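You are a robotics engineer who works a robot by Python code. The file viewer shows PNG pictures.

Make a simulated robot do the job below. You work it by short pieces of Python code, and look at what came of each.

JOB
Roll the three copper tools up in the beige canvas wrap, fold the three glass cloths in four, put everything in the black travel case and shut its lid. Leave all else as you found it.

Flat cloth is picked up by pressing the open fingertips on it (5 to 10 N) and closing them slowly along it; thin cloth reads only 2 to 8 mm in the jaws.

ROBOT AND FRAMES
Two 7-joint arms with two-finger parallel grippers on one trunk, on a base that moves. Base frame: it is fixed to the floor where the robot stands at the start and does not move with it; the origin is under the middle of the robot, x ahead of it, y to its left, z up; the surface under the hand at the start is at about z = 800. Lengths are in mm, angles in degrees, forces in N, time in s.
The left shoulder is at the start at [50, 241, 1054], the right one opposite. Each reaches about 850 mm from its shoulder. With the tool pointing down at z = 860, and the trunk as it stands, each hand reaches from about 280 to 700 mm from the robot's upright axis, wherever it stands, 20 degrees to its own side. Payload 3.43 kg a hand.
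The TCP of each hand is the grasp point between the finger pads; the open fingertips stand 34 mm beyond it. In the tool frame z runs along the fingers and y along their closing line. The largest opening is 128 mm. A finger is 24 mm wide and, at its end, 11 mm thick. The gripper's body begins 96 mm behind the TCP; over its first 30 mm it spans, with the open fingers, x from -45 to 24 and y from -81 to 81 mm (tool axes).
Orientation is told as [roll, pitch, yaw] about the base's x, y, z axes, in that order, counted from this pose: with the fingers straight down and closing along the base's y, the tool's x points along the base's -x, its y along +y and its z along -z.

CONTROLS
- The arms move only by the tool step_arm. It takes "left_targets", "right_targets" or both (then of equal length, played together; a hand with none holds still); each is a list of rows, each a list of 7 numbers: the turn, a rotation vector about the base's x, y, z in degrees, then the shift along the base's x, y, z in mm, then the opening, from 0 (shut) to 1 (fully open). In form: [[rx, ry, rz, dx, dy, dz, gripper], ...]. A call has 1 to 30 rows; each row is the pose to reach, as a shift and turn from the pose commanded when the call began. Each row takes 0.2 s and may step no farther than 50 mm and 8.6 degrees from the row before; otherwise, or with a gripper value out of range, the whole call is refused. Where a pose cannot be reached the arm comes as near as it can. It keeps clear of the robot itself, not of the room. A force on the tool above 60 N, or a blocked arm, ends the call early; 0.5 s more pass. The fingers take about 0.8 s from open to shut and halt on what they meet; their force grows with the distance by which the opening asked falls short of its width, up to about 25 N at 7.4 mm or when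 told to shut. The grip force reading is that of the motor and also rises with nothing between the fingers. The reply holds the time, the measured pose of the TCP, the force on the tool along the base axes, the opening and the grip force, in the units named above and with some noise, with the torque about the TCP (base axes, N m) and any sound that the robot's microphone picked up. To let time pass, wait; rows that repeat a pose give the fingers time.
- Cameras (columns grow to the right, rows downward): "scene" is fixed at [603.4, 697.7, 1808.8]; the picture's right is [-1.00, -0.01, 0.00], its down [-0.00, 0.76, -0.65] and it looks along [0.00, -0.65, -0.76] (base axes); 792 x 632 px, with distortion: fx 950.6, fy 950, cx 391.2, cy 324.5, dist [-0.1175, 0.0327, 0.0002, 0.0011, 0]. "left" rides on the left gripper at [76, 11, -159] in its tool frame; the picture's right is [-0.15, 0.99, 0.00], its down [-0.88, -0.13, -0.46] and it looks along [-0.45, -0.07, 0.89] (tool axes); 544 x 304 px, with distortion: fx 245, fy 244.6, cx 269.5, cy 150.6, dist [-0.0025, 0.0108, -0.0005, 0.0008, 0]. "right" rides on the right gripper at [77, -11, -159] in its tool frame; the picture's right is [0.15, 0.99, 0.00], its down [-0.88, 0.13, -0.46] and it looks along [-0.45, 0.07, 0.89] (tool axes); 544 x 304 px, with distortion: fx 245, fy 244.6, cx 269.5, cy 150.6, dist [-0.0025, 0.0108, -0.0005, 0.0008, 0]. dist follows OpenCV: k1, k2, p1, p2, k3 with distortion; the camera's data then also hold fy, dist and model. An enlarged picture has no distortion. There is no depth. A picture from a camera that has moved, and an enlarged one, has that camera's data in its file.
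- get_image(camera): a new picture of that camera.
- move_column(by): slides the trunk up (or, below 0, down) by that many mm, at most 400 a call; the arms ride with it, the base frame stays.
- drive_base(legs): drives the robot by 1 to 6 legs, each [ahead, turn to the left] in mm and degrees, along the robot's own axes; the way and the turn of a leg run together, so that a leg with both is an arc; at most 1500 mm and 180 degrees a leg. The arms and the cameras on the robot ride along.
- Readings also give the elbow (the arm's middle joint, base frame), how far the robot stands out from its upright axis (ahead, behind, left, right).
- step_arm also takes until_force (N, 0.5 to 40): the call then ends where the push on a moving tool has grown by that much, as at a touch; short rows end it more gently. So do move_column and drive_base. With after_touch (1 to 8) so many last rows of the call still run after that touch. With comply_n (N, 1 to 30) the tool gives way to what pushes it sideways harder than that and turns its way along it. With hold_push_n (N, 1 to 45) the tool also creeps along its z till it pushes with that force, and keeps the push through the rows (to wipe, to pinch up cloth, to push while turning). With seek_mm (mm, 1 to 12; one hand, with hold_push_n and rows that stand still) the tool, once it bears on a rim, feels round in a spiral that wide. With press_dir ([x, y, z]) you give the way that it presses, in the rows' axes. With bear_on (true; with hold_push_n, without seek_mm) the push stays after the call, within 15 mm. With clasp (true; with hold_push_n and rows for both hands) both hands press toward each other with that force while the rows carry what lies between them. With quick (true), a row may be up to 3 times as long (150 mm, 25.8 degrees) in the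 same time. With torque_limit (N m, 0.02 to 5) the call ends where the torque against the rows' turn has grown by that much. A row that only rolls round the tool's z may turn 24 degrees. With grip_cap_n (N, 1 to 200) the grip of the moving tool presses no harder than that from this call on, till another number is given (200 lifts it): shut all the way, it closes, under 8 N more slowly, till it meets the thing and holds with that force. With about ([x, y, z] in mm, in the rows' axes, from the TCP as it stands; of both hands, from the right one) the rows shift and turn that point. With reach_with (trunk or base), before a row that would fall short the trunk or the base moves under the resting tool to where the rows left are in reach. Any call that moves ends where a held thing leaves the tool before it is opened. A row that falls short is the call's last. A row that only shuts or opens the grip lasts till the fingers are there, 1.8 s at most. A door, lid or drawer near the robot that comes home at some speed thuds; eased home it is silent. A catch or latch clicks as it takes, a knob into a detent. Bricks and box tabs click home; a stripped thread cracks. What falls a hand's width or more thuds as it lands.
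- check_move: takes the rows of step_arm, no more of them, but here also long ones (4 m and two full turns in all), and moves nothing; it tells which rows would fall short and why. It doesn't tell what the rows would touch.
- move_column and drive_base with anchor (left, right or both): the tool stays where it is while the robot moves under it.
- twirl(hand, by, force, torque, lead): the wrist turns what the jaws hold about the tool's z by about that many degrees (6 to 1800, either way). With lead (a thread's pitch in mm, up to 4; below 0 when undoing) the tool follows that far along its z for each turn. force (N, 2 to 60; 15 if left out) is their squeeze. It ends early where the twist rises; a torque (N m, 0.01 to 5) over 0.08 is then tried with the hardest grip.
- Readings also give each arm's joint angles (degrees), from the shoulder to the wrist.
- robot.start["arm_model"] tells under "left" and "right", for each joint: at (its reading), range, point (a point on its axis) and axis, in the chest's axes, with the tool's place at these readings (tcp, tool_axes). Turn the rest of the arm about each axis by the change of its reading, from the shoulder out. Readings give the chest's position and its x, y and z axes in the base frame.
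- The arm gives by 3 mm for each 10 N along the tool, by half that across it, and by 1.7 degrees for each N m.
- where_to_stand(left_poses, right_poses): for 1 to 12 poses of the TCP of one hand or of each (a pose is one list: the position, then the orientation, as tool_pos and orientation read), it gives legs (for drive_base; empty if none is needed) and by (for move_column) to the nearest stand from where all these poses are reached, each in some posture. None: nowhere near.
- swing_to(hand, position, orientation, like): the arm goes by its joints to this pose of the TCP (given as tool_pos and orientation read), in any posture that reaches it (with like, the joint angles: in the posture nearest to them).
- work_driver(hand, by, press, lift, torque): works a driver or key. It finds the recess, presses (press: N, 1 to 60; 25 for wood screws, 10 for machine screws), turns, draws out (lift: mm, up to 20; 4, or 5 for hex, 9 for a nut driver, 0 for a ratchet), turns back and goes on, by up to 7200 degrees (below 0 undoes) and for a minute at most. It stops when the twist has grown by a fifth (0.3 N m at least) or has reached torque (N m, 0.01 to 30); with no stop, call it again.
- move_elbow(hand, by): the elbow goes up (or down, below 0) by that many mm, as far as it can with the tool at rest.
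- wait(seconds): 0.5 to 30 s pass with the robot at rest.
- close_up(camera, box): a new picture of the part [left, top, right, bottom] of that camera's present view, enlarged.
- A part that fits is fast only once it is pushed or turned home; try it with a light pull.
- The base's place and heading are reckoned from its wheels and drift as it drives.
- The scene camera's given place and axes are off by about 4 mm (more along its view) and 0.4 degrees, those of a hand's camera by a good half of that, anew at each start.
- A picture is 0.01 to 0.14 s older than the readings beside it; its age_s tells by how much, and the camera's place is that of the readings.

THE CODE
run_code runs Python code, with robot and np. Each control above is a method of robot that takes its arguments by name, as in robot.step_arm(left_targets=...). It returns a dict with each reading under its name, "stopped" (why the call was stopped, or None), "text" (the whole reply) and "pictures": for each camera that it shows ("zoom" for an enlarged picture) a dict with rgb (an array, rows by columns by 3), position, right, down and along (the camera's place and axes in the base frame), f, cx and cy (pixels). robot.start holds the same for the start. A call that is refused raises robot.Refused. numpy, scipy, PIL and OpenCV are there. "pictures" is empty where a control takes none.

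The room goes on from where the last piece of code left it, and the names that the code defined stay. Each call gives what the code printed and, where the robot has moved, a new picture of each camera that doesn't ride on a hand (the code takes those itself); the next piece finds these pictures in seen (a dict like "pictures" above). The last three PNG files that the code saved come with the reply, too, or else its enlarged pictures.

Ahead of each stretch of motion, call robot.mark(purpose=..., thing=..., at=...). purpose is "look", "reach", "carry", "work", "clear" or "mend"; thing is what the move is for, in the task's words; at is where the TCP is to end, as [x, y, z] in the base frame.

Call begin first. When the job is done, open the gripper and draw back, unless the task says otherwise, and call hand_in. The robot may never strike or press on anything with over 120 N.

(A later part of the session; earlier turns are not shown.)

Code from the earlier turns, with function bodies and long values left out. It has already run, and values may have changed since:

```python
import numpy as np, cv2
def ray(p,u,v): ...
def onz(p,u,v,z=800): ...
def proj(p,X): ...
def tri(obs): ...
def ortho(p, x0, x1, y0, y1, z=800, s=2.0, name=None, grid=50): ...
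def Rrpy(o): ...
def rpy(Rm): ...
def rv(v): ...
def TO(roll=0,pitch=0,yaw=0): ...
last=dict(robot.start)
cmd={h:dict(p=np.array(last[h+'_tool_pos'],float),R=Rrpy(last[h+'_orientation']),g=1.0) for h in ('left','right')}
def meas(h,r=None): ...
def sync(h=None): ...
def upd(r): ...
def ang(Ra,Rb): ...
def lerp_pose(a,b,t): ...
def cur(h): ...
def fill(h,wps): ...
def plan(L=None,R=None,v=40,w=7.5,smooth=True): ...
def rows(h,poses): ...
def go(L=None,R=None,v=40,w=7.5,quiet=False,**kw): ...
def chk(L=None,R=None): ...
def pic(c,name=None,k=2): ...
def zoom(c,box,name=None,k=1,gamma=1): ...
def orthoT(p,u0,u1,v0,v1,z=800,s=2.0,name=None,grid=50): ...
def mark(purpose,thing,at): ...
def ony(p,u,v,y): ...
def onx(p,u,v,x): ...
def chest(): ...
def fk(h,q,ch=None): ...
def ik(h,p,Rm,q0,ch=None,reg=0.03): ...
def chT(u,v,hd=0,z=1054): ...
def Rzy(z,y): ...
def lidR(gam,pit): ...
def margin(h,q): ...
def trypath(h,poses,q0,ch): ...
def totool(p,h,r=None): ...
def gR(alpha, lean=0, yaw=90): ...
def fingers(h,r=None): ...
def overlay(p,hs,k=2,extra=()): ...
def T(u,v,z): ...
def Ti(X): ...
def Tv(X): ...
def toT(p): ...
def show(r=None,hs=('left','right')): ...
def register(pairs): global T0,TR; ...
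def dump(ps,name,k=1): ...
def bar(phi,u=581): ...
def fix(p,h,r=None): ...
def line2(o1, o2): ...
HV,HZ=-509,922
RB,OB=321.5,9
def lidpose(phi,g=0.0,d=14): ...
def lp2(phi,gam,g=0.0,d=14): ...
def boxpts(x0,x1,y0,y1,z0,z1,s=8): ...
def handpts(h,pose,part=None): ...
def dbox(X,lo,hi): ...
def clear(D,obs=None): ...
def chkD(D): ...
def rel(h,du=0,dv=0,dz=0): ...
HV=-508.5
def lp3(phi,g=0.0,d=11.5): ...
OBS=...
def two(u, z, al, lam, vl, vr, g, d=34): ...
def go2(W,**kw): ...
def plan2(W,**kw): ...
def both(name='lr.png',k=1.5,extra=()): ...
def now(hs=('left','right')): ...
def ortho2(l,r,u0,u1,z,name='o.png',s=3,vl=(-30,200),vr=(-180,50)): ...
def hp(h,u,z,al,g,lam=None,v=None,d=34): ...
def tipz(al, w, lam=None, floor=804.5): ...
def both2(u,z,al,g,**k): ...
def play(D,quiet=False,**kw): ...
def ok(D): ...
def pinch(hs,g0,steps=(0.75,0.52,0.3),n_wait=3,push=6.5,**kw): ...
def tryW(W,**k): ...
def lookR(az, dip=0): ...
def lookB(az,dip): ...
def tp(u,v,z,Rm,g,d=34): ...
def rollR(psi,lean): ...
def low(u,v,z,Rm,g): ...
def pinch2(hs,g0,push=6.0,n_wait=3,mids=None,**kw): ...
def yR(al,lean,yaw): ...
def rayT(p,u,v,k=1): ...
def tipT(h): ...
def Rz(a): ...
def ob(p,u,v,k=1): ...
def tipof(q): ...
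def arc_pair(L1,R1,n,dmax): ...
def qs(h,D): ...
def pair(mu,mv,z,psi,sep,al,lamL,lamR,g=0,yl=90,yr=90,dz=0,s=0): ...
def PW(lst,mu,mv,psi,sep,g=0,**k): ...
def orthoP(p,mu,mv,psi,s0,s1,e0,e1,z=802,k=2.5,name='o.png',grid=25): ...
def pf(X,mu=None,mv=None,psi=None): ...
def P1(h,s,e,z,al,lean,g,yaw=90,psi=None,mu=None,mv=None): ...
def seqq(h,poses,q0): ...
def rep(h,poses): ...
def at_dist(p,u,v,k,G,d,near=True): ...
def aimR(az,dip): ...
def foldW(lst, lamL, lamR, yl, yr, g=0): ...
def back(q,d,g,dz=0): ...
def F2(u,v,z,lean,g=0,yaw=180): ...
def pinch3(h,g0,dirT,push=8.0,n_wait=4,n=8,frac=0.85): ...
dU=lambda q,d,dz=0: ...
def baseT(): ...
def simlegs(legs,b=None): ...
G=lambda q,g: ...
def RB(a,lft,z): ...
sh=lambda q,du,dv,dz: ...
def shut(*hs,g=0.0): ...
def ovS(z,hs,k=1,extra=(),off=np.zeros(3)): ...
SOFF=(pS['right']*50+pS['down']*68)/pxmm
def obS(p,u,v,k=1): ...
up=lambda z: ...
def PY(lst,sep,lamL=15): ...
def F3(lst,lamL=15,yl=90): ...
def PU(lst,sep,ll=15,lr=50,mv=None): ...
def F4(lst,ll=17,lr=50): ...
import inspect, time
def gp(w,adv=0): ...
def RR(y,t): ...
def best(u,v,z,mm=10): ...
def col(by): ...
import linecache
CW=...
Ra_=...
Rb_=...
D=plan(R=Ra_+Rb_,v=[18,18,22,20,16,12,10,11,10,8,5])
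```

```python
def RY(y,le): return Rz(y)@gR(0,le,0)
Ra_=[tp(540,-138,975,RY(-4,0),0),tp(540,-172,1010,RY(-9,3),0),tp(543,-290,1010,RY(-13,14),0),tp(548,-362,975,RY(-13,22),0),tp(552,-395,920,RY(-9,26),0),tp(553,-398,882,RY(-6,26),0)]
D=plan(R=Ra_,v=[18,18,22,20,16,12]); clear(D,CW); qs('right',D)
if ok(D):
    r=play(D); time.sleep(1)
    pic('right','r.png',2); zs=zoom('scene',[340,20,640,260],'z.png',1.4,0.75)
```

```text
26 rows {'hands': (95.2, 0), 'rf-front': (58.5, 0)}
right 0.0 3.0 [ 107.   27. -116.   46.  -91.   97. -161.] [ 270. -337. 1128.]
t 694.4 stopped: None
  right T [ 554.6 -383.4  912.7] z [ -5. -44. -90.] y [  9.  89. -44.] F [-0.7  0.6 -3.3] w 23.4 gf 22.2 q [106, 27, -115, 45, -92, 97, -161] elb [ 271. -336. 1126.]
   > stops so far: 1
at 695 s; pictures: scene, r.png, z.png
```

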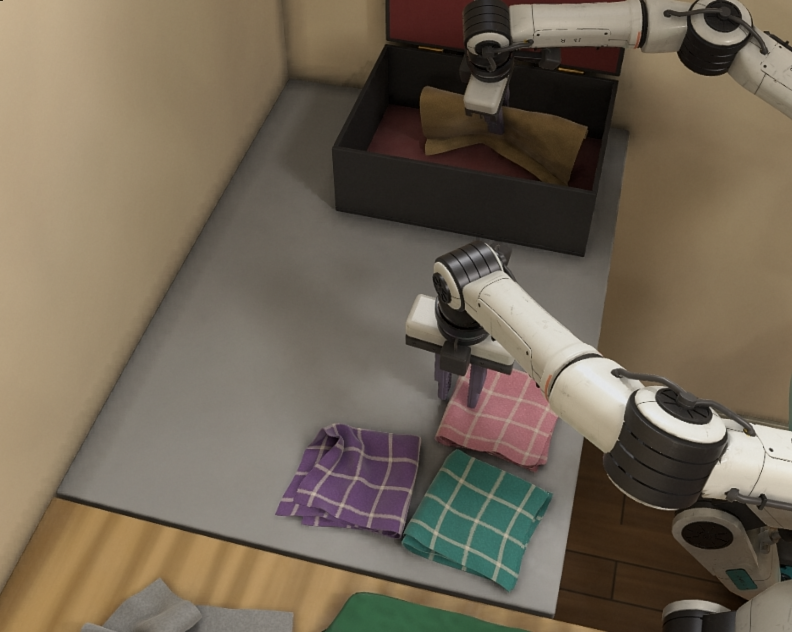

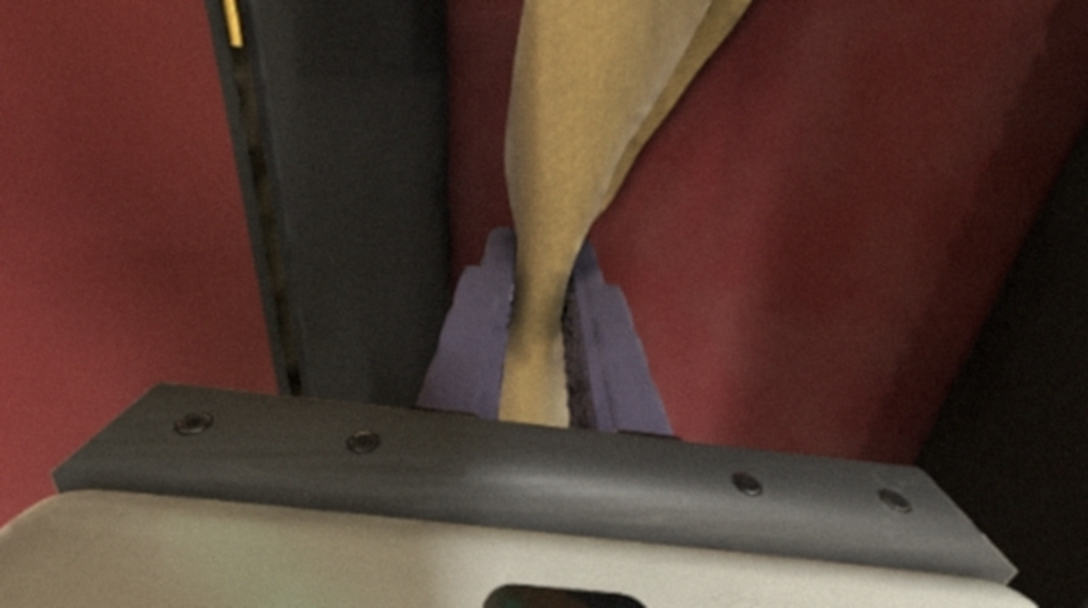

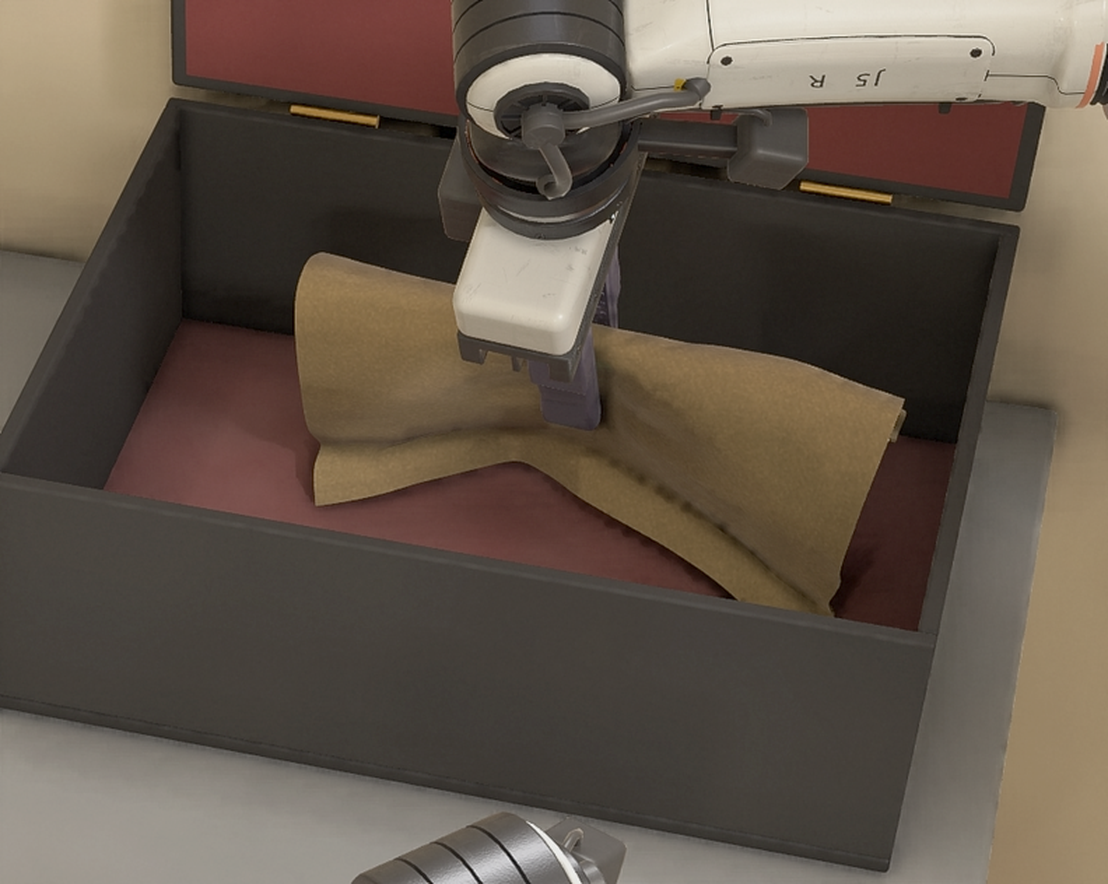

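```python
for n,(x,y) in {'far corner':(316,505),'far kink':(322,445),'near corner':(833,615),'near kink':(828,595),'mid end':(520,461)}.items():
    o,rd=rayT(zs,x,y,1.4); o=o+SOFF
    print(n,[(o+rd*(z_-o[2])/rd[2]).round().tolist() for z_ in (810,825,840,860)])
zr=fix(zoom('right',[200,0,420,124],'o.png',2),'right'); print(tipT('right'))
```

```text
far corner [[662.0, -374.0, 810.0], [658.0, -356.0, 825.0], [654.0, -337.0, 840.0], [649.0, -313.0, 860.0]]
far kink [[669.0, -417.0, 810.0], [665.0, -398.0, 825.0], [661.0, -379.0, 840.0], [656.0, -354.0, 860.0]]
near corner [[424.0, -357.0, 810.0], [424.0, -339.0, 825.0], [423.0, -321.0, 840.0], [423.0, -298.0, 860.0]]
near kink [[428.0, -370.0, 810.0], [428.0, -352.0, 825.0], [427.0, -334.0, 840.0], [427.0, -310.0, 860.0]]
mid end [[578.0, -428.0, 810.0], [575.0, -409.0, 825.0], [573.0, -390.0, 840.0], [569.0, -365.0, 860.0]]
[ 552.9 -398.4  882.2]
at 695 s; pictures: o.png
```

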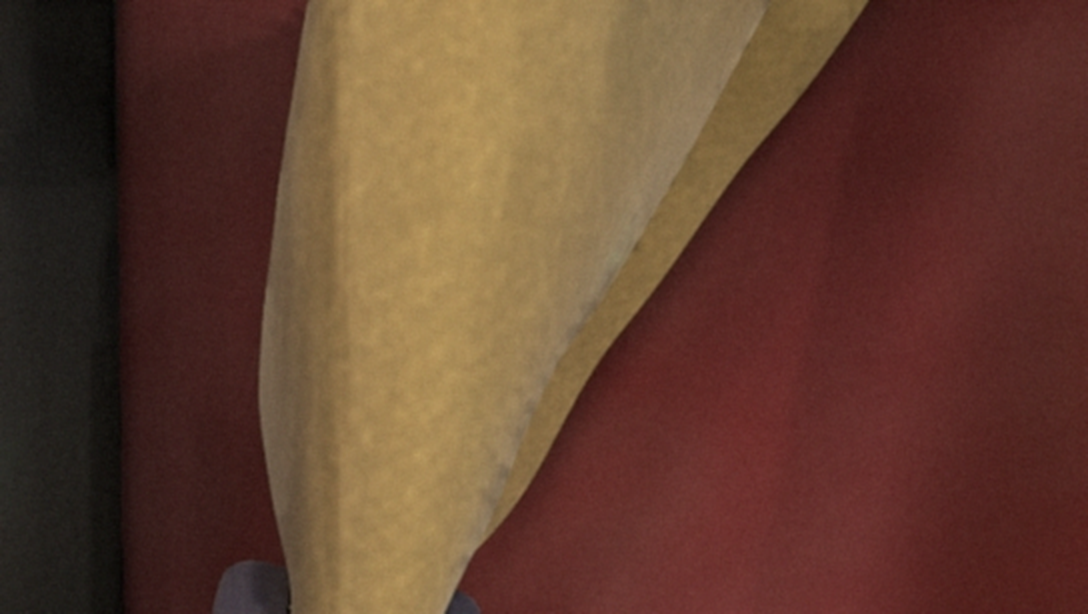

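```python
Rb_=[tp(554,-388,870,RY(-5,26),0),tp(555,-360,858,RY(-4,25),0),tp(556,-330,847,RY(-3,19),0)]
D=plan(R=Rb_,v=[8,10,11]); clear(D,CW)
if ok(D):
    r=play(D)
    pic('right','r.png',2); zs=zoom('scene',[380,60,620,250],'z.png',1.3,0.75)
```

```text
8 rows {'hands': (224.6, 7), 'rf-floor': (35.4, 7), 'rb-front': (26.4, 7), 'rf-front': (58.9, 7)}
t 697.2 stopped: None
  right T [ 556.5 -318.7  879.6] z [ -2. -33. -94.] y [  5.  94. -33.] F [-0.8  0.2 -3.3] w 19.2 gf 24.8 q [104, 26, -111, 51, -89, 94, -156] elb [ 275. -333. 1115.]
   > stops so far: 1
at 697 s; pictures: scene, r.png, z.png
```

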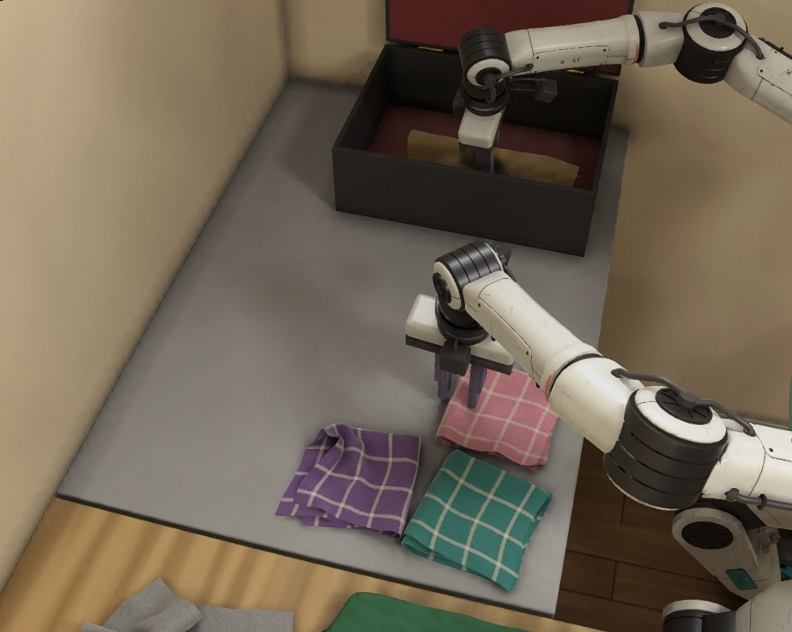

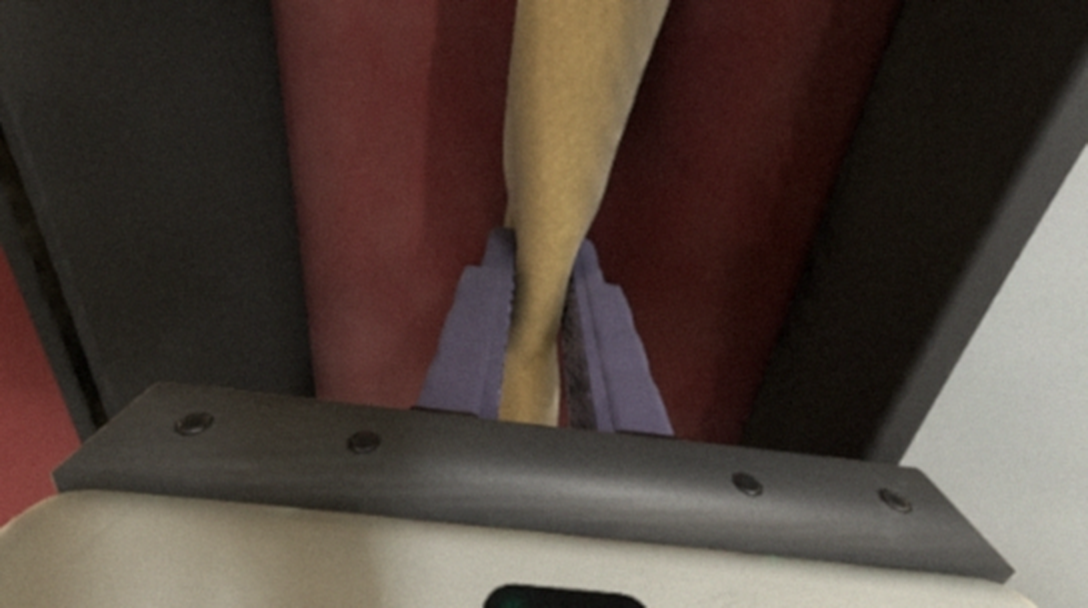

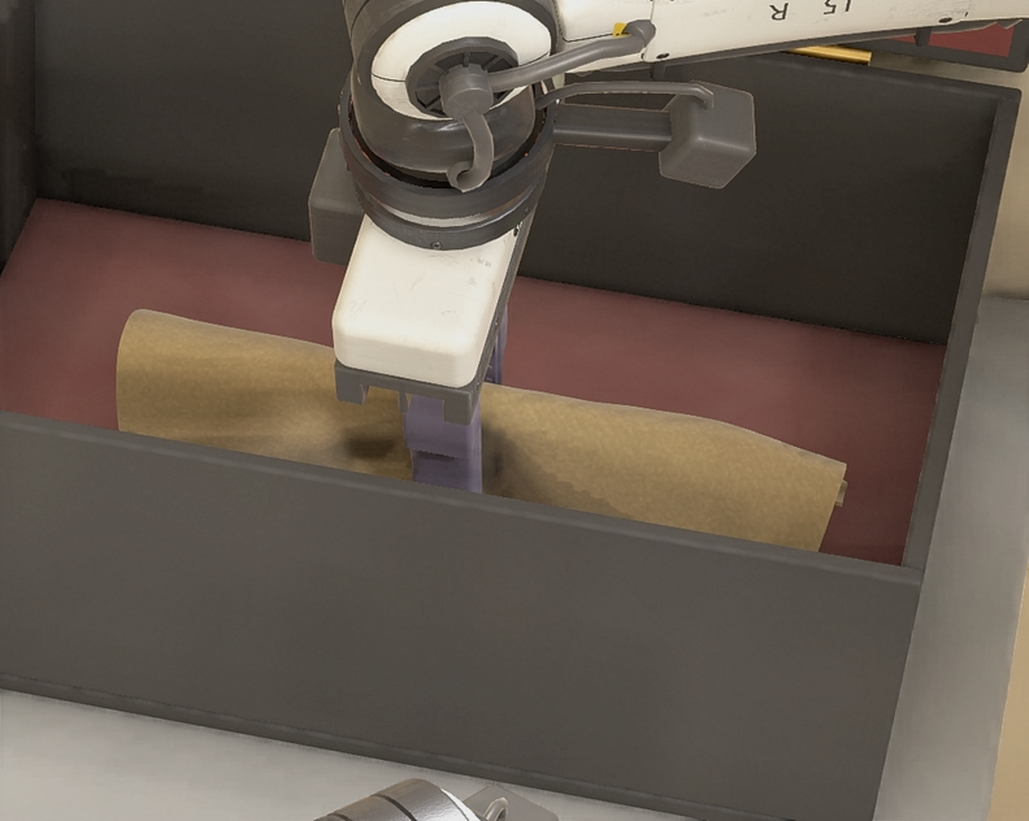

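```python
Rb_=[tp(557,-306,834,RY(-2,13),0),tp(558,-290,823,RY(-1,7),0),tp(558,-283,816,RY(-1,3),0)]
D=plan(R=Rb_,v=[10,8,4]); clear(D,CW)
if ok(D):
    r=play(D); print(last['right_ft_torque'] if 'right_ft_torque' in last else [k for k in last if k.startswith('right')])
    rr=fix(pic('right','r.png',2),'right')
    # floor height from the foot of the front wall (V=-222)
    
```

```text
9 rows {'hands': (218.9, 2), 'rf-front': (37.1, 7), 'rf-floor': (7.4, 8), 'rb-front': (19.5, 8)}
   ! right off by 4.7 [ 0.1 -1.9  4.2] 0.8 deg
t 699.6 stopped: None
  right T [ 558.1 -283.1  854.2] z [  -0.   -7. -100.] y [  2. 100.  -7.] F [ 1.1 -3.   3.8] w 19.5 gf 24.9 q [100, 30, -104, 52, -81, 89, -159] elb [ 270. -349. 1096.]
   > stops so far: 1
['right_tool_pos', 'right_orientation', 'right_ft_force', 'right_torque', 'right_gripper_width', 'right_grip_force', 'right_joint angles', 'right_elbow', "right joints allow a turn about the tool's z of", 'right_mean force', 'right hand out of reach, approached as far as the arm can']
at 700 s; pictures: scene, r.png
```

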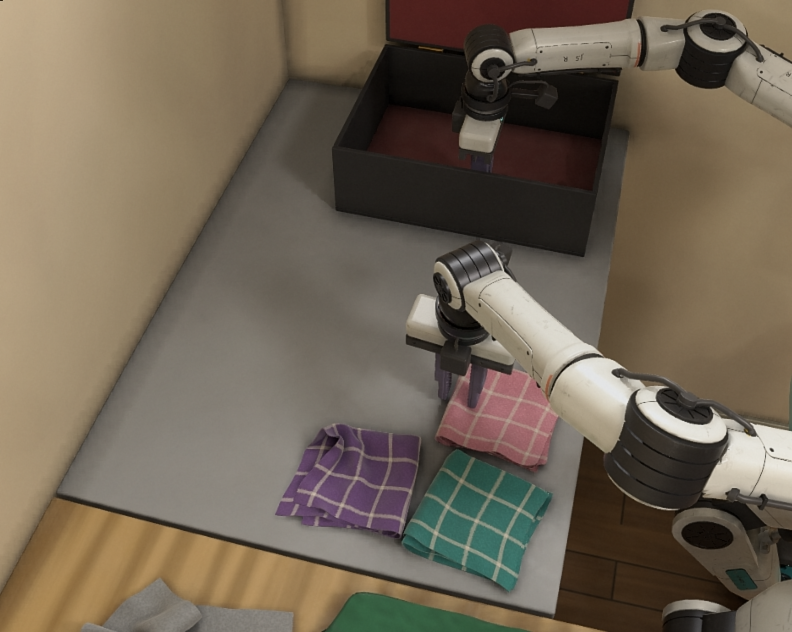

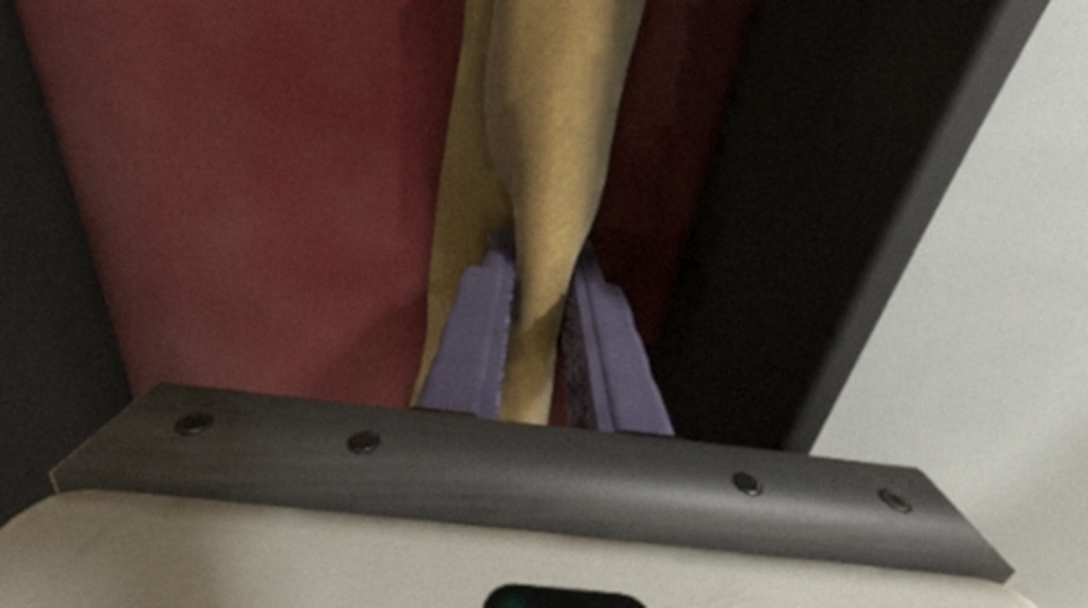

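```python
Rw=[tp(558,-284,819,RY(-1,3),0.22),tp(558,-284,820,RY(-1,2),0.30),tp(558,-284,820,RY(-1,2),0.37),tp(558,-284,821,RY(-1,1),0.43),tp(558,-284,823,RY(-1,1),0.45),tp(558,-284,868,RY(-2,1),0.45),tp(545,-284,945,Rz(-10)@gR(3,2,0),0.4)]
D=plan(R=Rw,v=[9,9,9,9,9,15,28]); clear(D,CW)
if ok(D):
    mark('clear','beige canvas wrap (the roll)',Rw[-1][0]); r=play(D); time.sleep(1)
    rr=fix(pic('right','r.png',2),'right')
ks=sorted([k for k in linecache.cache if k.startswith('code')],key=lambda k:int(k[4:]))
idx=[k for k in ks if any(w in ''.join(linecache.cache[k][2]) for w in ('LIDOPEN','lidR(','lp3(')) and int(k[4:])<245]
print(idx)
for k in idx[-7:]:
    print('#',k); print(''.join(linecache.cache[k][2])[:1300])
```

```text
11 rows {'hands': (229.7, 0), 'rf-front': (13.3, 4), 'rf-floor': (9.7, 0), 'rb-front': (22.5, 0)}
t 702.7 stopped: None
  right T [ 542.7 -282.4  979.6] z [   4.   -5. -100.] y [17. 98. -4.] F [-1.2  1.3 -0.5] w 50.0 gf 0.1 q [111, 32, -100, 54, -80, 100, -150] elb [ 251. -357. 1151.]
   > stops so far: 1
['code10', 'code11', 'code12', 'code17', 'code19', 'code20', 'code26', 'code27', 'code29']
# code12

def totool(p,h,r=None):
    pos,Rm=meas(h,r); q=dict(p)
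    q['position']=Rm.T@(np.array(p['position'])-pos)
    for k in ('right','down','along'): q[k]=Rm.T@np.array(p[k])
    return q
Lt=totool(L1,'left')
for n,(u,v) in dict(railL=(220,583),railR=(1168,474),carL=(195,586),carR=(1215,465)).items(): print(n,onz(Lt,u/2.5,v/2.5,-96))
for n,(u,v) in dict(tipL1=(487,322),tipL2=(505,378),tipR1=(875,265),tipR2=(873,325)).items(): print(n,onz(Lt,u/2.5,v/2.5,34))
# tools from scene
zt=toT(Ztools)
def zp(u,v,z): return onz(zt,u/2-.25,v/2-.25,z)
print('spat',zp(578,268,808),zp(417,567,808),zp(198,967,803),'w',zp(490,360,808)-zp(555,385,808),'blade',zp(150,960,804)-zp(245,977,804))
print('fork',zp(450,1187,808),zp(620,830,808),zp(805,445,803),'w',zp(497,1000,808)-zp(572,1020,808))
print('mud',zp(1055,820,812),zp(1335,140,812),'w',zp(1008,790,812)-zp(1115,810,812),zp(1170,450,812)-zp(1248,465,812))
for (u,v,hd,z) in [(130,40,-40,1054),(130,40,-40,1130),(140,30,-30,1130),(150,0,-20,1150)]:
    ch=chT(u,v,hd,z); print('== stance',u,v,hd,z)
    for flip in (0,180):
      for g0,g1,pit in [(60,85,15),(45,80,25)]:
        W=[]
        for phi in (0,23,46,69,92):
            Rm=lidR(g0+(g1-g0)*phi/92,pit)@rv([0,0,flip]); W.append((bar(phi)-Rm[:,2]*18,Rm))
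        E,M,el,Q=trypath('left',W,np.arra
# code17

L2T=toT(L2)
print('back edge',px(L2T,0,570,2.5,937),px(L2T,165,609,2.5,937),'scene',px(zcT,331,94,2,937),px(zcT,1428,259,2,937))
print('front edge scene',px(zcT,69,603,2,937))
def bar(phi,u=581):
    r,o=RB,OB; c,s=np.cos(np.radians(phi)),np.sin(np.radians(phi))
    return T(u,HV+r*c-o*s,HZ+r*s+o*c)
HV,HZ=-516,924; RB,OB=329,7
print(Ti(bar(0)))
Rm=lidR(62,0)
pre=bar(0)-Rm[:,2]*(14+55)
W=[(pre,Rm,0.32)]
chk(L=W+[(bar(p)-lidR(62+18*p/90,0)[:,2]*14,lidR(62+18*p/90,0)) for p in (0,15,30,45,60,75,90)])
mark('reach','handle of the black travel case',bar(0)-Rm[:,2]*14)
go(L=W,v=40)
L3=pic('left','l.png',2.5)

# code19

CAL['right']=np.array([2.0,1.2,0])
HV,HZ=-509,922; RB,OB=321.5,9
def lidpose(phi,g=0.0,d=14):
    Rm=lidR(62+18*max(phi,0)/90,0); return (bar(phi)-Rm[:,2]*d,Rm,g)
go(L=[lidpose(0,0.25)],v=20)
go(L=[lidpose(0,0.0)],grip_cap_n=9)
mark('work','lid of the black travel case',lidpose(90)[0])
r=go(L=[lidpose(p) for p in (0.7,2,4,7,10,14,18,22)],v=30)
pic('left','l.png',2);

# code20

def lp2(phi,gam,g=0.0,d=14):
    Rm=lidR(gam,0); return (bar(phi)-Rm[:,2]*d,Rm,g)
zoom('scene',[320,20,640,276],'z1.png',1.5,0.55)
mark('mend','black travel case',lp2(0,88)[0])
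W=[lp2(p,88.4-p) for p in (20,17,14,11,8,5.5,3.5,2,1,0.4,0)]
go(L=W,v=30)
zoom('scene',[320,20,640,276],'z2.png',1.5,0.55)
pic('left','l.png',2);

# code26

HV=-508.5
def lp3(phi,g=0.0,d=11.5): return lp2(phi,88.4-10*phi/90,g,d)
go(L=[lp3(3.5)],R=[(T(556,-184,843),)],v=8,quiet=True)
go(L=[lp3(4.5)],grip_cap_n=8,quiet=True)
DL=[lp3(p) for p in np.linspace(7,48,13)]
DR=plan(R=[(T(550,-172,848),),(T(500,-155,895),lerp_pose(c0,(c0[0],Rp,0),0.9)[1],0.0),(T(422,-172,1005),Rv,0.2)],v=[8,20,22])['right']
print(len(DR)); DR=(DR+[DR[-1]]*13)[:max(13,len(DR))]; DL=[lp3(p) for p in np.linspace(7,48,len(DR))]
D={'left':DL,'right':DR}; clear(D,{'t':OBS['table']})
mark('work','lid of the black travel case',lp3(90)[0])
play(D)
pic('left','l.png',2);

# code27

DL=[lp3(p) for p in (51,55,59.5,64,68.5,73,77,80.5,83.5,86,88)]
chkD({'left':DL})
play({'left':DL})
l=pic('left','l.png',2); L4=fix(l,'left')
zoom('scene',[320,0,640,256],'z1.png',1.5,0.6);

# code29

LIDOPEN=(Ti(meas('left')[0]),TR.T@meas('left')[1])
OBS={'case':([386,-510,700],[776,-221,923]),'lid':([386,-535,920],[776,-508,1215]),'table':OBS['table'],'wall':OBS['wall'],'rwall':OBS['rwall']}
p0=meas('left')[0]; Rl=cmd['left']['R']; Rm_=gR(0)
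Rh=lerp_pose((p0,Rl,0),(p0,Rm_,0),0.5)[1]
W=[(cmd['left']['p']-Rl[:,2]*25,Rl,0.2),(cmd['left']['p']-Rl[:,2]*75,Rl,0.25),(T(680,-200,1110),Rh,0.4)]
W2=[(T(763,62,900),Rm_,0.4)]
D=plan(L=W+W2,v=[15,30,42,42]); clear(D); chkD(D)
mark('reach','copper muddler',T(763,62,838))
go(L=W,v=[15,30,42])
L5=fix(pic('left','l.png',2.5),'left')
at 703 s; pictures: scene, r.png
```

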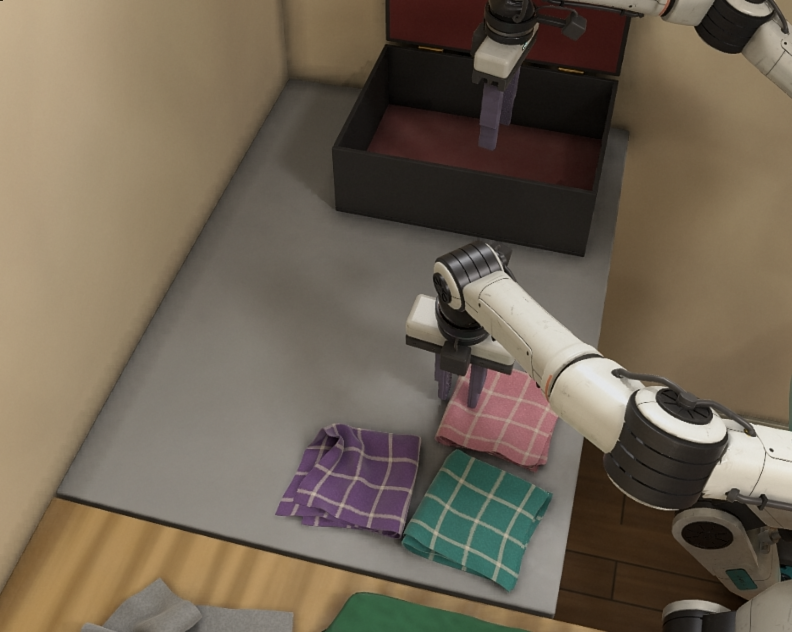

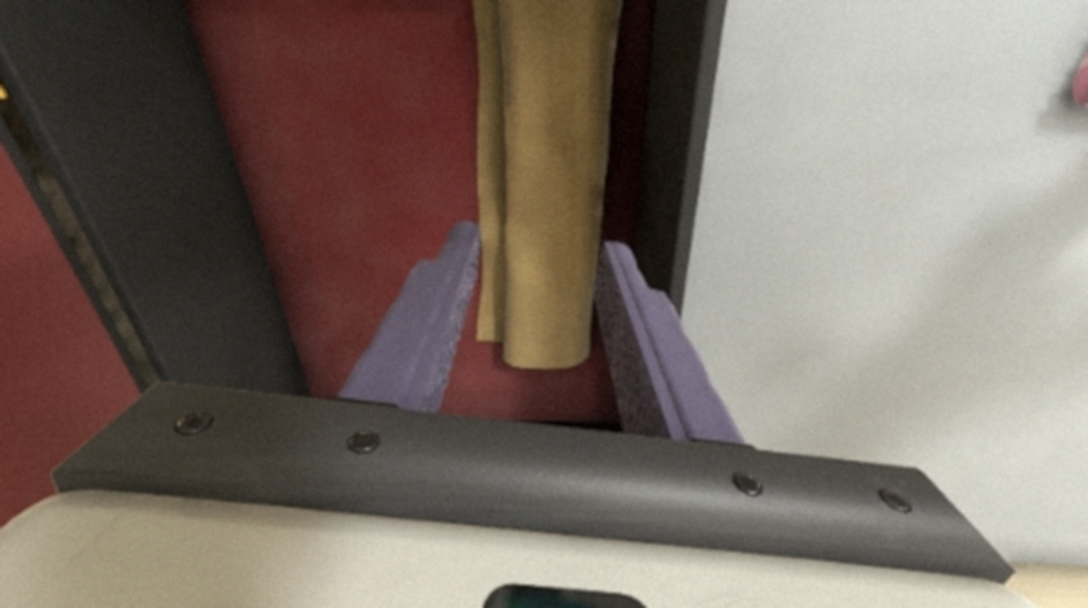

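```python
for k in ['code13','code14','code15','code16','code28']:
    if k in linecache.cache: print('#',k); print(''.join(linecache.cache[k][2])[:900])
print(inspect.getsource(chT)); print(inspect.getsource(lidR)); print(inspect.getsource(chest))
def repS(h,poses,st,q0):
    ch=chT(*st); q=np.array(q0,float); a=poses[0]
    q,e=ik(h,a[0],a[1],q,ch)
    for b in poses:
        D=seqq(h,[a,b],q); E,M,el,Q=trypath(h,[(x[0],x[1]) for x in D[h]],q,ch); q=Q[-1]; a=b
        print('  ',h[0],tipof(b).round(),round(E,1),round(M),q.round().astype(int).tolist(),el[-1].round())
st=(130,34,-41,1055)
repS('left',[tp(560,-200,1075,gR(5,14,90),0),tp(540,-408,960,gR(5,16,90),0),tp(735,-408,826,gR(14,20,90),0),tp(412,-408,945,gR(0,14,90),0),tp(595,-408,826,gR(0,16,90),0),tp(748,-408,945,gR(22,22,90),0),tp(560,0,950,gR(0,8,90),0),tp(512,253,806,Rz(-11)@gR(0,12,90),0),tp(550,245,806,gR(0,12,90),0)],st,last['left_joint angles'])
```

```text
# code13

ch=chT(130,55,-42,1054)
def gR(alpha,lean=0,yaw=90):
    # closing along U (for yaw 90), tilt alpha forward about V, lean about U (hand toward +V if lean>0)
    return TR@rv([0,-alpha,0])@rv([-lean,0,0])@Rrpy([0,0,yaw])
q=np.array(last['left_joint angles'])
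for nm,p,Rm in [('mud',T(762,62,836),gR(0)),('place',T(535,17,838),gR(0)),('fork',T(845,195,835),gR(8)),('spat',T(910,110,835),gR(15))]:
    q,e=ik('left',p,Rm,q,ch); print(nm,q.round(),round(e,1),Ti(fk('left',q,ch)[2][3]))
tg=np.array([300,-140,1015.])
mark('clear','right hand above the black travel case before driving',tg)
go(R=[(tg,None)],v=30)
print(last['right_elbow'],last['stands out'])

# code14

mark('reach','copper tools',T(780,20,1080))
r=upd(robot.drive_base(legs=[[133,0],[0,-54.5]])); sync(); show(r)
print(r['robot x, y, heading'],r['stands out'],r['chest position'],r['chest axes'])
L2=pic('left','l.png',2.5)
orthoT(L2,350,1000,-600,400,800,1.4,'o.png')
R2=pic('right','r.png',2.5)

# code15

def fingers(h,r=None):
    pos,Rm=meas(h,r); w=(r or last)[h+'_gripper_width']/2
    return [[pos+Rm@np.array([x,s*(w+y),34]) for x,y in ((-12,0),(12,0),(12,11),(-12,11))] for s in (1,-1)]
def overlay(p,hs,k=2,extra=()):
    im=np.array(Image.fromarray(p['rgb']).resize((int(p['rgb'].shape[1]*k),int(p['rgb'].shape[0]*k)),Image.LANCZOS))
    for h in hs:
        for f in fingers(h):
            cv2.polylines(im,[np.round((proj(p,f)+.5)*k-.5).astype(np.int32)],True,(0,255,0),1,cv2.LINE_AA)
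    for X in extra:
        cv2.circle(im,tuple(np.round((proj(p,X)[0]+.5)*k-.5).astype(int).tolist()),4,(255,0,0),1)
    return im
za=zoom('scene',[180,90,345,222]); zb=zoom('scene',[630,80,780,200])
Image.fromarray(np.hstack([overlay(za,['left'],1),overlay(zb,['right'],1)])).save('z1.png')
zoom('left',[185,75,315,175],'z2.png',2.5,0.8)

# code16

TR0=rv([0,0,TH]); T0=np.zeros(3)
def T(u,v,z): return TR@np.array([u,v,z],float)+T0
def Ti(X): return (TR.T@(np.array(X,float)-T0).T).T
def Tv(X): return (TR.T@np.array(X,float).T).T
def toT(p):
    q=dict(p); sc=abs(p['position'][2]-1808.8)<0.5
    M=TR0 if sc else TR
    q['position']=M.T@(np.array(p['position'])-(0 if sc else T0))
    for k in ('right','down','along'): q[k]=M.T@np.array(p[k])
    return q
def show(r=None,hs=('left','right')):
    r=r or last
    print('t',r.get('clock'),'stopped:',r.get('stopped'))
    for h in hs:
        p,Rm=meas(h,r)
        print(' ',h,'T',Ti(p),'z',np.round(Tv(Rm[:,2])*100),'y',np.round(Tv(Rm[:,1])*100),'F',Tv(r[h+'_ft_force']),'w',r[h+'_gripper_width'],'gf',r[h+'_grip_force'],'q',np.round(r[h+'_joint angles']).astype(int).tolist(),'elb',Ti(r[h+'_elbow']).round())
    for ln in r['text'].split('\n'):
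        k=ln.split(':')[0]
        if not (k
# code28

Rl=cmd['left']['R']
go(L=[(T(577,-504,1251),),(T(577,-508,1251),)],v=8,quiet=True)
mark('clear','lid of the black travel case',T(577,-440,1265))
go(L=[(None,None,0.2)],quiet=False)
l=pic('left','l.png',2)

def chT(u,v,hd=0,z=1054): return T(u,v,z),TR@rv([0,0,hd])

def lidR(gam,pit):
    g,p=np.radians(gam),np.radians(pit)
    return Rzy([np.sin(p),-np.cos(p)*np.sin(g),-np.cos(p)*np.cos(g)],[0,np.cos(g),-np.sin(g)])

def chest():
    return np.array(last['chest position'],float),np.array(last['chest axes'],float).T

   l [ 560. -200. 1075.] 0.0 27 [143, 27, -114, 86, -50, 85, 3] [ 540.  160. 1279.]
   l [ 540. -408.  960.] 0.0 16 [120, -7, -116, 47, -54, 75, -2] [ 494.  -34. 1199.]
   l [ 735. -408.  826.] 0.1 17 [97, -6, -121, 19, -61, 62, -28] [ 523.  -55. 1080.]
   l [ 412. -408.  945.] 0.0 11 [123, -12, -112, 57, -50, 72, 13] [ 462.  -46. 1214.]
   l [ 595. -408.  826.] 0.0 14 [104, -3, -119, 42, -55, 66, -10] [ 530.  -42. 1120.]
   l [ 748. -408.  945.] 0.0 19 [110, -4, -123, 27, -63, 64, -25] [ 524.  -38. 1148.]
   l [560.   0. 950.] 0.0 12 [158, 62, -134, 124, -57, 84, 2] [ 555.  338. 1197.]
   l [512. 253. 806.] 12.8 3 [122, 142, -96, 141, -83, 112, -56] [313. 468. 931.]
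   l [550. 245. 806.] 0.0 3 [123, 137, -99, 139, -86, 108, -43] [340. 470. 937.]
at 703 s; pictures: none, as the robot has not moved
```

```python
for bu in (70,125):
    print('base',bu); st=(bu,34,-1,1055)
    repS('right',[tp(560,-200,1000,gR(3,0,-30),0),tp(530,100,950,gR(2,-5,-90),0),tp(508,253,850,Rz(-11)@gR(0,-8,-90),0),tp(508,253,806,Rz(-11)@gR(0,-8,-90),0),tp(520,150,1060,gR(0,-5,-90),0),tp(540,-250,1075,gR(0,5,-90),0),tp(540,-408,960,gR(0,8,-90),0),tp(735,-408,826,gR(5,6,-90),0),tp(748,-408,945,gR(10,8,-90),0),tp(595,-408,826,gR(0,6,-90),0),tp(415,-408,945,gR(-8,10,-90),0),tp(550,100,1000,gR(0,0,-90),0),tp(550,245,806,gR(0,-8,-90),0)],st,last['right_joint angles'])
```

```text
base 70
   r [ 560. -200. 1000.] 0.0 13 [122, 39, -98, 84, -69, 102, -105] [ 329. -391. 1187.]
   r [530. 100. 950.] 0.0 16 [120, 0, -102, 71, -57, 85, -24] [ 386. -192. 1208.]
   r [508. 253. 850.] 12.2 3 [99, -20, -90, 56, -81, 81, -4] [ 399.  -88. 1101.]
   r [508. 253. 806.] 11.7 3 [93, -20, -90, 57, -87, 80, -3] [ 402.  -88. 1067.]
   r [ 520.  150. 1060.] 3.1 3 [120, -18, -78, 37, -71, 109, -29] [ 366.  -99. 1204.]
   r [ 540. -250. 1075.] 0.0 3 [135, 36, -108, 73, -63, 112, -56] [ 303. -377. 1236.]
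   r [ 540. -408.  960.] 0.0 5 [130, 57, -117, 82, -78, 103, -70] [ 259. -460. 1167.]
   r [ 735. -408.  826.] 5.9 6 [95, 19, -112, 8, -74, 84, -102] [ 414. -295. 1074.]
   r [ 748. -408.  945.] 9.2 5 [106, 17, -113, 7, -76, 89, -102] [ 406. -288. 1131.]
   r [ 595. -408.  826.] 0.0 26 [112, 52, -119, 74, -80, 85, -73] [ 303. -446. 1123.]
   r [ 415. -408.  945.] 0.0 3 [146, 70, -128, 106, -74, 112, -61] [ 189. -495. 1149.]
   r [ 550.  100. 1000.] 0.0 8 [125, -11, -109, 48, -48, 96, -36] [ 366. -133. 1224.]
   r [550. 245. 806.] 17.7 3 [92, -20, -90, 48, -85, 79, -23] [ 402.  -88. 1065.]
base 125
   r [ 560. -200. 1000.] 0.0 13 [126, 46, -98, 98, -65, 102, -98] [ 356. -419. 1188.]
   r [530. 100. 950.] 0.0 17 [126, 3, -103, 84, -54, 80, -16] [ 425. -208. 1233.]
   r [508. 253. 850.] 4.4 3 [101, -20, -90, 66, -80, 81, 6] [ 452.  -88. 1110.]
   r [508. 253. 806.] 4.1 3 [93, -20, -90, 67, -88, 81, 7] [ 457.  -88. 1071.]
   r [ 520.  150. 1060.] 0.0 5 [117, -12, -71, 57, -72, 110, -14] [ 435. -131. 1198.]
   r [ 540. -250. 1075.] 0.0 3 [141, 43, -109, 87, -58, 112, -48] [ 325. -407. 1237.]
   r [ 540. -408.  960.] 0.0 4 [136, 66, -118, 96, -78, 107, -65] [ 272. -485. 1153.]
   r [ 735. -408.  826.] 0.0 17 [105, 39, -117, 51, -77, 81, -82] [ 412. -395. 1113.]
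   r [ 748. -408.  945.] 0.0 27 [116, 37, -116, 47, -78, 88, -84] [ 405. -382. 1162.]
   r [ 595. -408.  826.] 0.0 25 [119, 62, -122, 90, -83, 86, -67] [ 312. -476. 1122.]
   r [ 415. -408.  945.] 13.4 3 [164, 74, -144, 116, -71, 112, -58] [ 208. -503. 1146.]
   r [ 550.  100. 1000.] 0.0 6 [136, -7, -115, 66, -37, 87, -30] [ 390. -155. 1268.]
   r [550. 245. 806.] 5.4 3 [93, -20, -91, 57, -85, 81, -14] [ 457.  -88. 1070.]
at 703 s; pictures: none, as the robot has not moved
```

```python
seq=[tp(540,-150,1075,gR(5,14,90),0),tp(540,-408,960,gR(8,20,90),0),tp(725,-408,826,gR(20,24,90),0),tp(560,-100,1000,gR(3,12,90),0),tp(510,253,860,Rz(-11)@gR(0,14,90),0),tp(510,253,806,Rz(-11)@gR(0,14,90),0),tp(500,0,1075,gR(0,16,90),0),tp(412,-408,945,gR(0,18,90),0),tp(595,-408,826,gR(5,18,90),0),tp(560,-100,1000,gR(3,12,90),0),tp(550,245,806,gR(0,14,90),0),tp(550,0,1075,gR(0,16,90),0),tp(650,-408,975,gR(14,22,90),0),tp(520,-408,845,gR(0,18,90),0)]
lidseq=[(bar(p)-lidR(g,pit)[:,2]*11.5,lidR(g,pit),0) for p,g,pit in ((88,79,0),(60,74,0),(30,68,0),(0,62,0))]
for st in ((30,15,-38,1055),(65,20,-41,1055)):
    print(st); repS('left',seq+lidseq,st,last['left_joint angles'])
```

```text
Traceback (most recent call last):
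  File "code312", line 2, in <module>
    lidseq=[(bar(p)-lidR(g,pit)[:,2]*11.5,lidR(g,pit),0) for p,g,pit in ((88,79,0),(60,74,0),(30,68,0),(0,62,0))]
             ~~~^^^
  File "code17", line 7, in bar
    return T(u,HV+r*c-o*s,HZ+r*s+o*c)
                  ~^~
TypeError: unsupported operand type(s) for *: 'function' and 'float'
at 703 s; pictures: none, as the robot has not moved
```

```python
print(HV,HZ,OB,type(RB))
def bar(phi,u=581):
    c,s=np.cos(np.radians(phi)),np.sin(np.radians(phi))
    return T(u,LID['hv']+LID['r']*c-LID['o']*s,LID['hz']+LID['r']*s+LID['o']*c)
LID=dict(hv=-502.0,hz=922.0,r=321.5,o=9.0)
lidseq=[(bar(p)-lidR(g,pit)[:,2]*11.5,lidR(g,pit),0) for p,g,pit in ((88,79,0),(60,74,0),(30,68,0),(0,62,0))]
for st in ((30,15,-38,1055),(65,20,-41,1055)):
    print(st); repS('left',seq+lidseq,st,last['left_joint angles'])
```

```text
-508.5 922 9 <class 'function'>
(30, 15, -38, 1055)
   l [ 540. -150. 1075.] 0.0 26 [141, 35, -114, 82, -54, 89, -10] [ 455.  198. 1254.]
   l [ 540. -408.  960.] 0.0 19 [115, -4, -114, 39, -58, 73, -15] [ 418.  -30. 1176.]
   l [ 725. -408.  826.] 14.9 6 [91, -7, -117, 8, -63, 53, -43] [ 425.  -57. 1052.]
   l [ 560. -100. 1000.] 0.0 24 [141, 45, -123, 94, -56, 82, -13] [ 467.  244. 1227.]
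   l [510. 253. 860.] 0.0 3 [124, 119, -96, 119, -79, 112, -57] [303. 463. 977.]
   l [510. 253. 806.] 0.0 7 [122, 124, -104, 121, -86, 104, -62] [281. 465. 967.]
   l [ 500.   -0. 1075.] 0.0 8 [135, 64, -90, 103, -57, 107, -3] [ 470.  320. 1163.]
   l [ 412. -408.  945.] 0.0 15 [112, -2, -98, 57, -69, 77, 6] [ 427.  -26. 1168.]
   l [ 595. -408.  826.] 0.9 7 [94, -12, -101, 9, -72, 73, -32] [ 401.  -76. 1069.]
   l [ 560. -100. 1000.] 0.1 22 [126, 49, -101, 94, -67, 93, -7] [ 496.  240. 1178.]
   l [550. 245. 806.] 0.0 17 [120, 118, -105, 116, -86, 98, -52] [305. 464. 986.]
   l [ 550.    0. 1075.] 0.0 7 [132, 62, -92, 94, -61, 108, -12] [ 476.  310. 1163.]
   l [ 650. -408.  975.] 10.8 6 [106, -10, -97, 8, -77, 75, -36] [ 402.  -63. 1134.]
   l [ 520. -408.  845.] 0.2 6 [98, -1, -98, 41, -75, 73, -11] [ 445.  -33. 1094.]
   l [ 581. -522. 1239.] 0.4 11 [110, -5, -61, 13, -66, 49, -131] [ 414.  -38. 1169.]
   l [ 581. -371. 1199.] 0.1 37 [104, 35, -70, 74, -73, 46, -101] [ 519.  143. 1124.]
   l [ 581. -249. 1082.] 0.0 44 [93, 60, -71, 100, -71, 45, -104] [ 512.  272. 1072.]
   l [ 581. -200.  920.] 0.0 35 [78, 70, -77, 109, -71, 34, -116] [ 489.  324. 1034.]
(65, 20, -41, 1055)
   l [ 540. -150. 1075.] 0.0 25 [145, 39, -115, 91, -53, 88, -3] [ 494.  205. 1258.]
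   l [ 540. -408.  960.] 0.0 25 [119, 2, -115, 53, -59, 70, -5] [ 464.  -18. 1197.]
   l [ 725. -408.  826.] 0.0 25 [97, 2, -120, 27, -67, 53, -29] [ 489.  -40. 1083.]
   l [ 560. -100. 1000.] 0.0 22 [146, 49, -124, 103, -57, 83, -5] [ 506.  252. 1227.]
   l [510. 253. 860.] 0.0 3 [117, 129, -87, 127, -76, 112, -56] [306. 466. 975.]
   l [510. 253. 806.] 0.0 7 [116, 134, -97, 129, -84, 104, -61] [282. 466. 964.]
   l [ 500.   -0. 1075.] 0.0 4 [129, 67, -77, 111, -55, 111, 8] [ 524.  308. 1146.]
   l [ 412. -408.  945.] 0.0 11 [109, 1, -91, 65, -77, 80, 16] [ 473.  -33. 1157.]
   l [ 595. -408.  826.] 0.0 27 [95, 4, -97, 42, -83, 71, -12] [ 494.  -34. 1081.]
   l [ 560. -100. 1000.] 0.0 18 [121, 54, -91, 103, -70, 97, 3] [ 546.  237. 1158.]
   l [550. 245. 806.] 0.0 15 [114, 128, -98, 124, -85, 98, -51] [309. 467. 981.]
   l [ 550.    0. 1075.] 0.0 3 [127, 67, -80, 102, -61, 112, -1] [ 526.  305. 1143.]
   l [ 650. -408.  975.] 0.1 9 [107, 0, -91, 29, -86, 78, -22] [ 473.  -40. 1143.]
   l [ 520. -408.  845.] 0.0 27 [96, 6, -93, 55, -84, 74, 0] [ 501.  -25. 1089.]
   l [ 581. -522. 1239.] 0.1 31 [106, 8, -65, 43, -80, 42, -107] [ 501.   -6. 1146.]
   l [ 581. -371. 1199.] 0.0 43 [103, 39, -68, 85, -83, 47, -89] [ 564.  145. 1117.]
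   l [ 581. -249. 1082.] 0.0 34 [92, 65, -68, 110, -78, 44, -93] [ 552.  277. 1068.]
   l [ 581. -200.  920.] 0.0 25 [77, 76, -76, 119, -80, 31, -104] [ 524.  333. 1038.]
at 703 s; pictures: none, as the robot has not moved
```

```python
def pinchL(g0,push=4.0):
    gs=[g0]*3+list(np.arange(g0-0.03,0.115,-0.03))+[0.105,0.105]
    r=upd(robot.step_arm(left_targets=[[0,0,0,0,0,0,float(g)] for g in gs],hold_push_n=push,press_dir=[0,0,-1])); show(r,('left',))
    sync('left'); cmd['left']['p']=cmd['left']['p']+np.array([0,0,-2.0]); cmd['left']['g']=0.105
    return shut('left')
mark('reach','pink glass cloth',cur('left')[0])
r=pinchL(0.22)
zl=fix(zoom('left',[170,20,420,200]),'left'); zs=zoom('scene',[410,340,580,480]); dump([up(zl),zs['rgb']],'z.png')
print(simlegs([[90,-2],[30,-38]]))
for u,v,z,Rm in ((360,-60,1000,gR(10,-5,-40)),(340,-100,980,gR(10,0,-40)),(330,-40,980,gR(0,0,-40)),(300,-120,960,gR(0,5,-40))):
    rep('right',[tp(u,v,z,Rm,0.2)])
```

```text
t 709.7 stopped: None
  left T [508.  101.1 839. ] z [  3. -15. -99.] y [-100.    8.   -4.] F [ 0.  -0.9  3.7] w 13.3 gf 2.5 q [107, 17, -115, 72, -63, 69, -48] elb [ 295.  345. 1134.]
   > stops so far: 1
t 710.5 stopped: None
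  left T [508.5 100.9 839. ] z [  3. -15. -99.] y [-100.    8.   -4.] F [ 0.8 -1.8  4.1] w 4.8 gf 15.5 q [107, 17, -116, 72, -63, 69, -48] elb [ 295.  345. 1134.]
   > stops so far: 1
[[37, 31, np.float64(-3.0)], [65, 20, np.float64(-41.0)]]
   r [ 360.  -60. 1000.] 0.0 16 [126, 33, -93, 106, -64, 90, -67] [ 214. -363. 1214.]
   r [ 340. -100.  980.] 0.0 16 [127, 37, -94, 113, -66, 93, -65] [ 202. -384. 1208.]
   r [330. -40. 980.] 0.0 15 [124, 25, -95, 100, -58, 94, -65] [ 235. -323. 1217.]
   r [ 300. -120.  960.] 0.0 14 [126, 37, -97, 114, -59, 97, -65] [ 205. -381. 1206.]
at 711 s; pictures: scene, z.png
```

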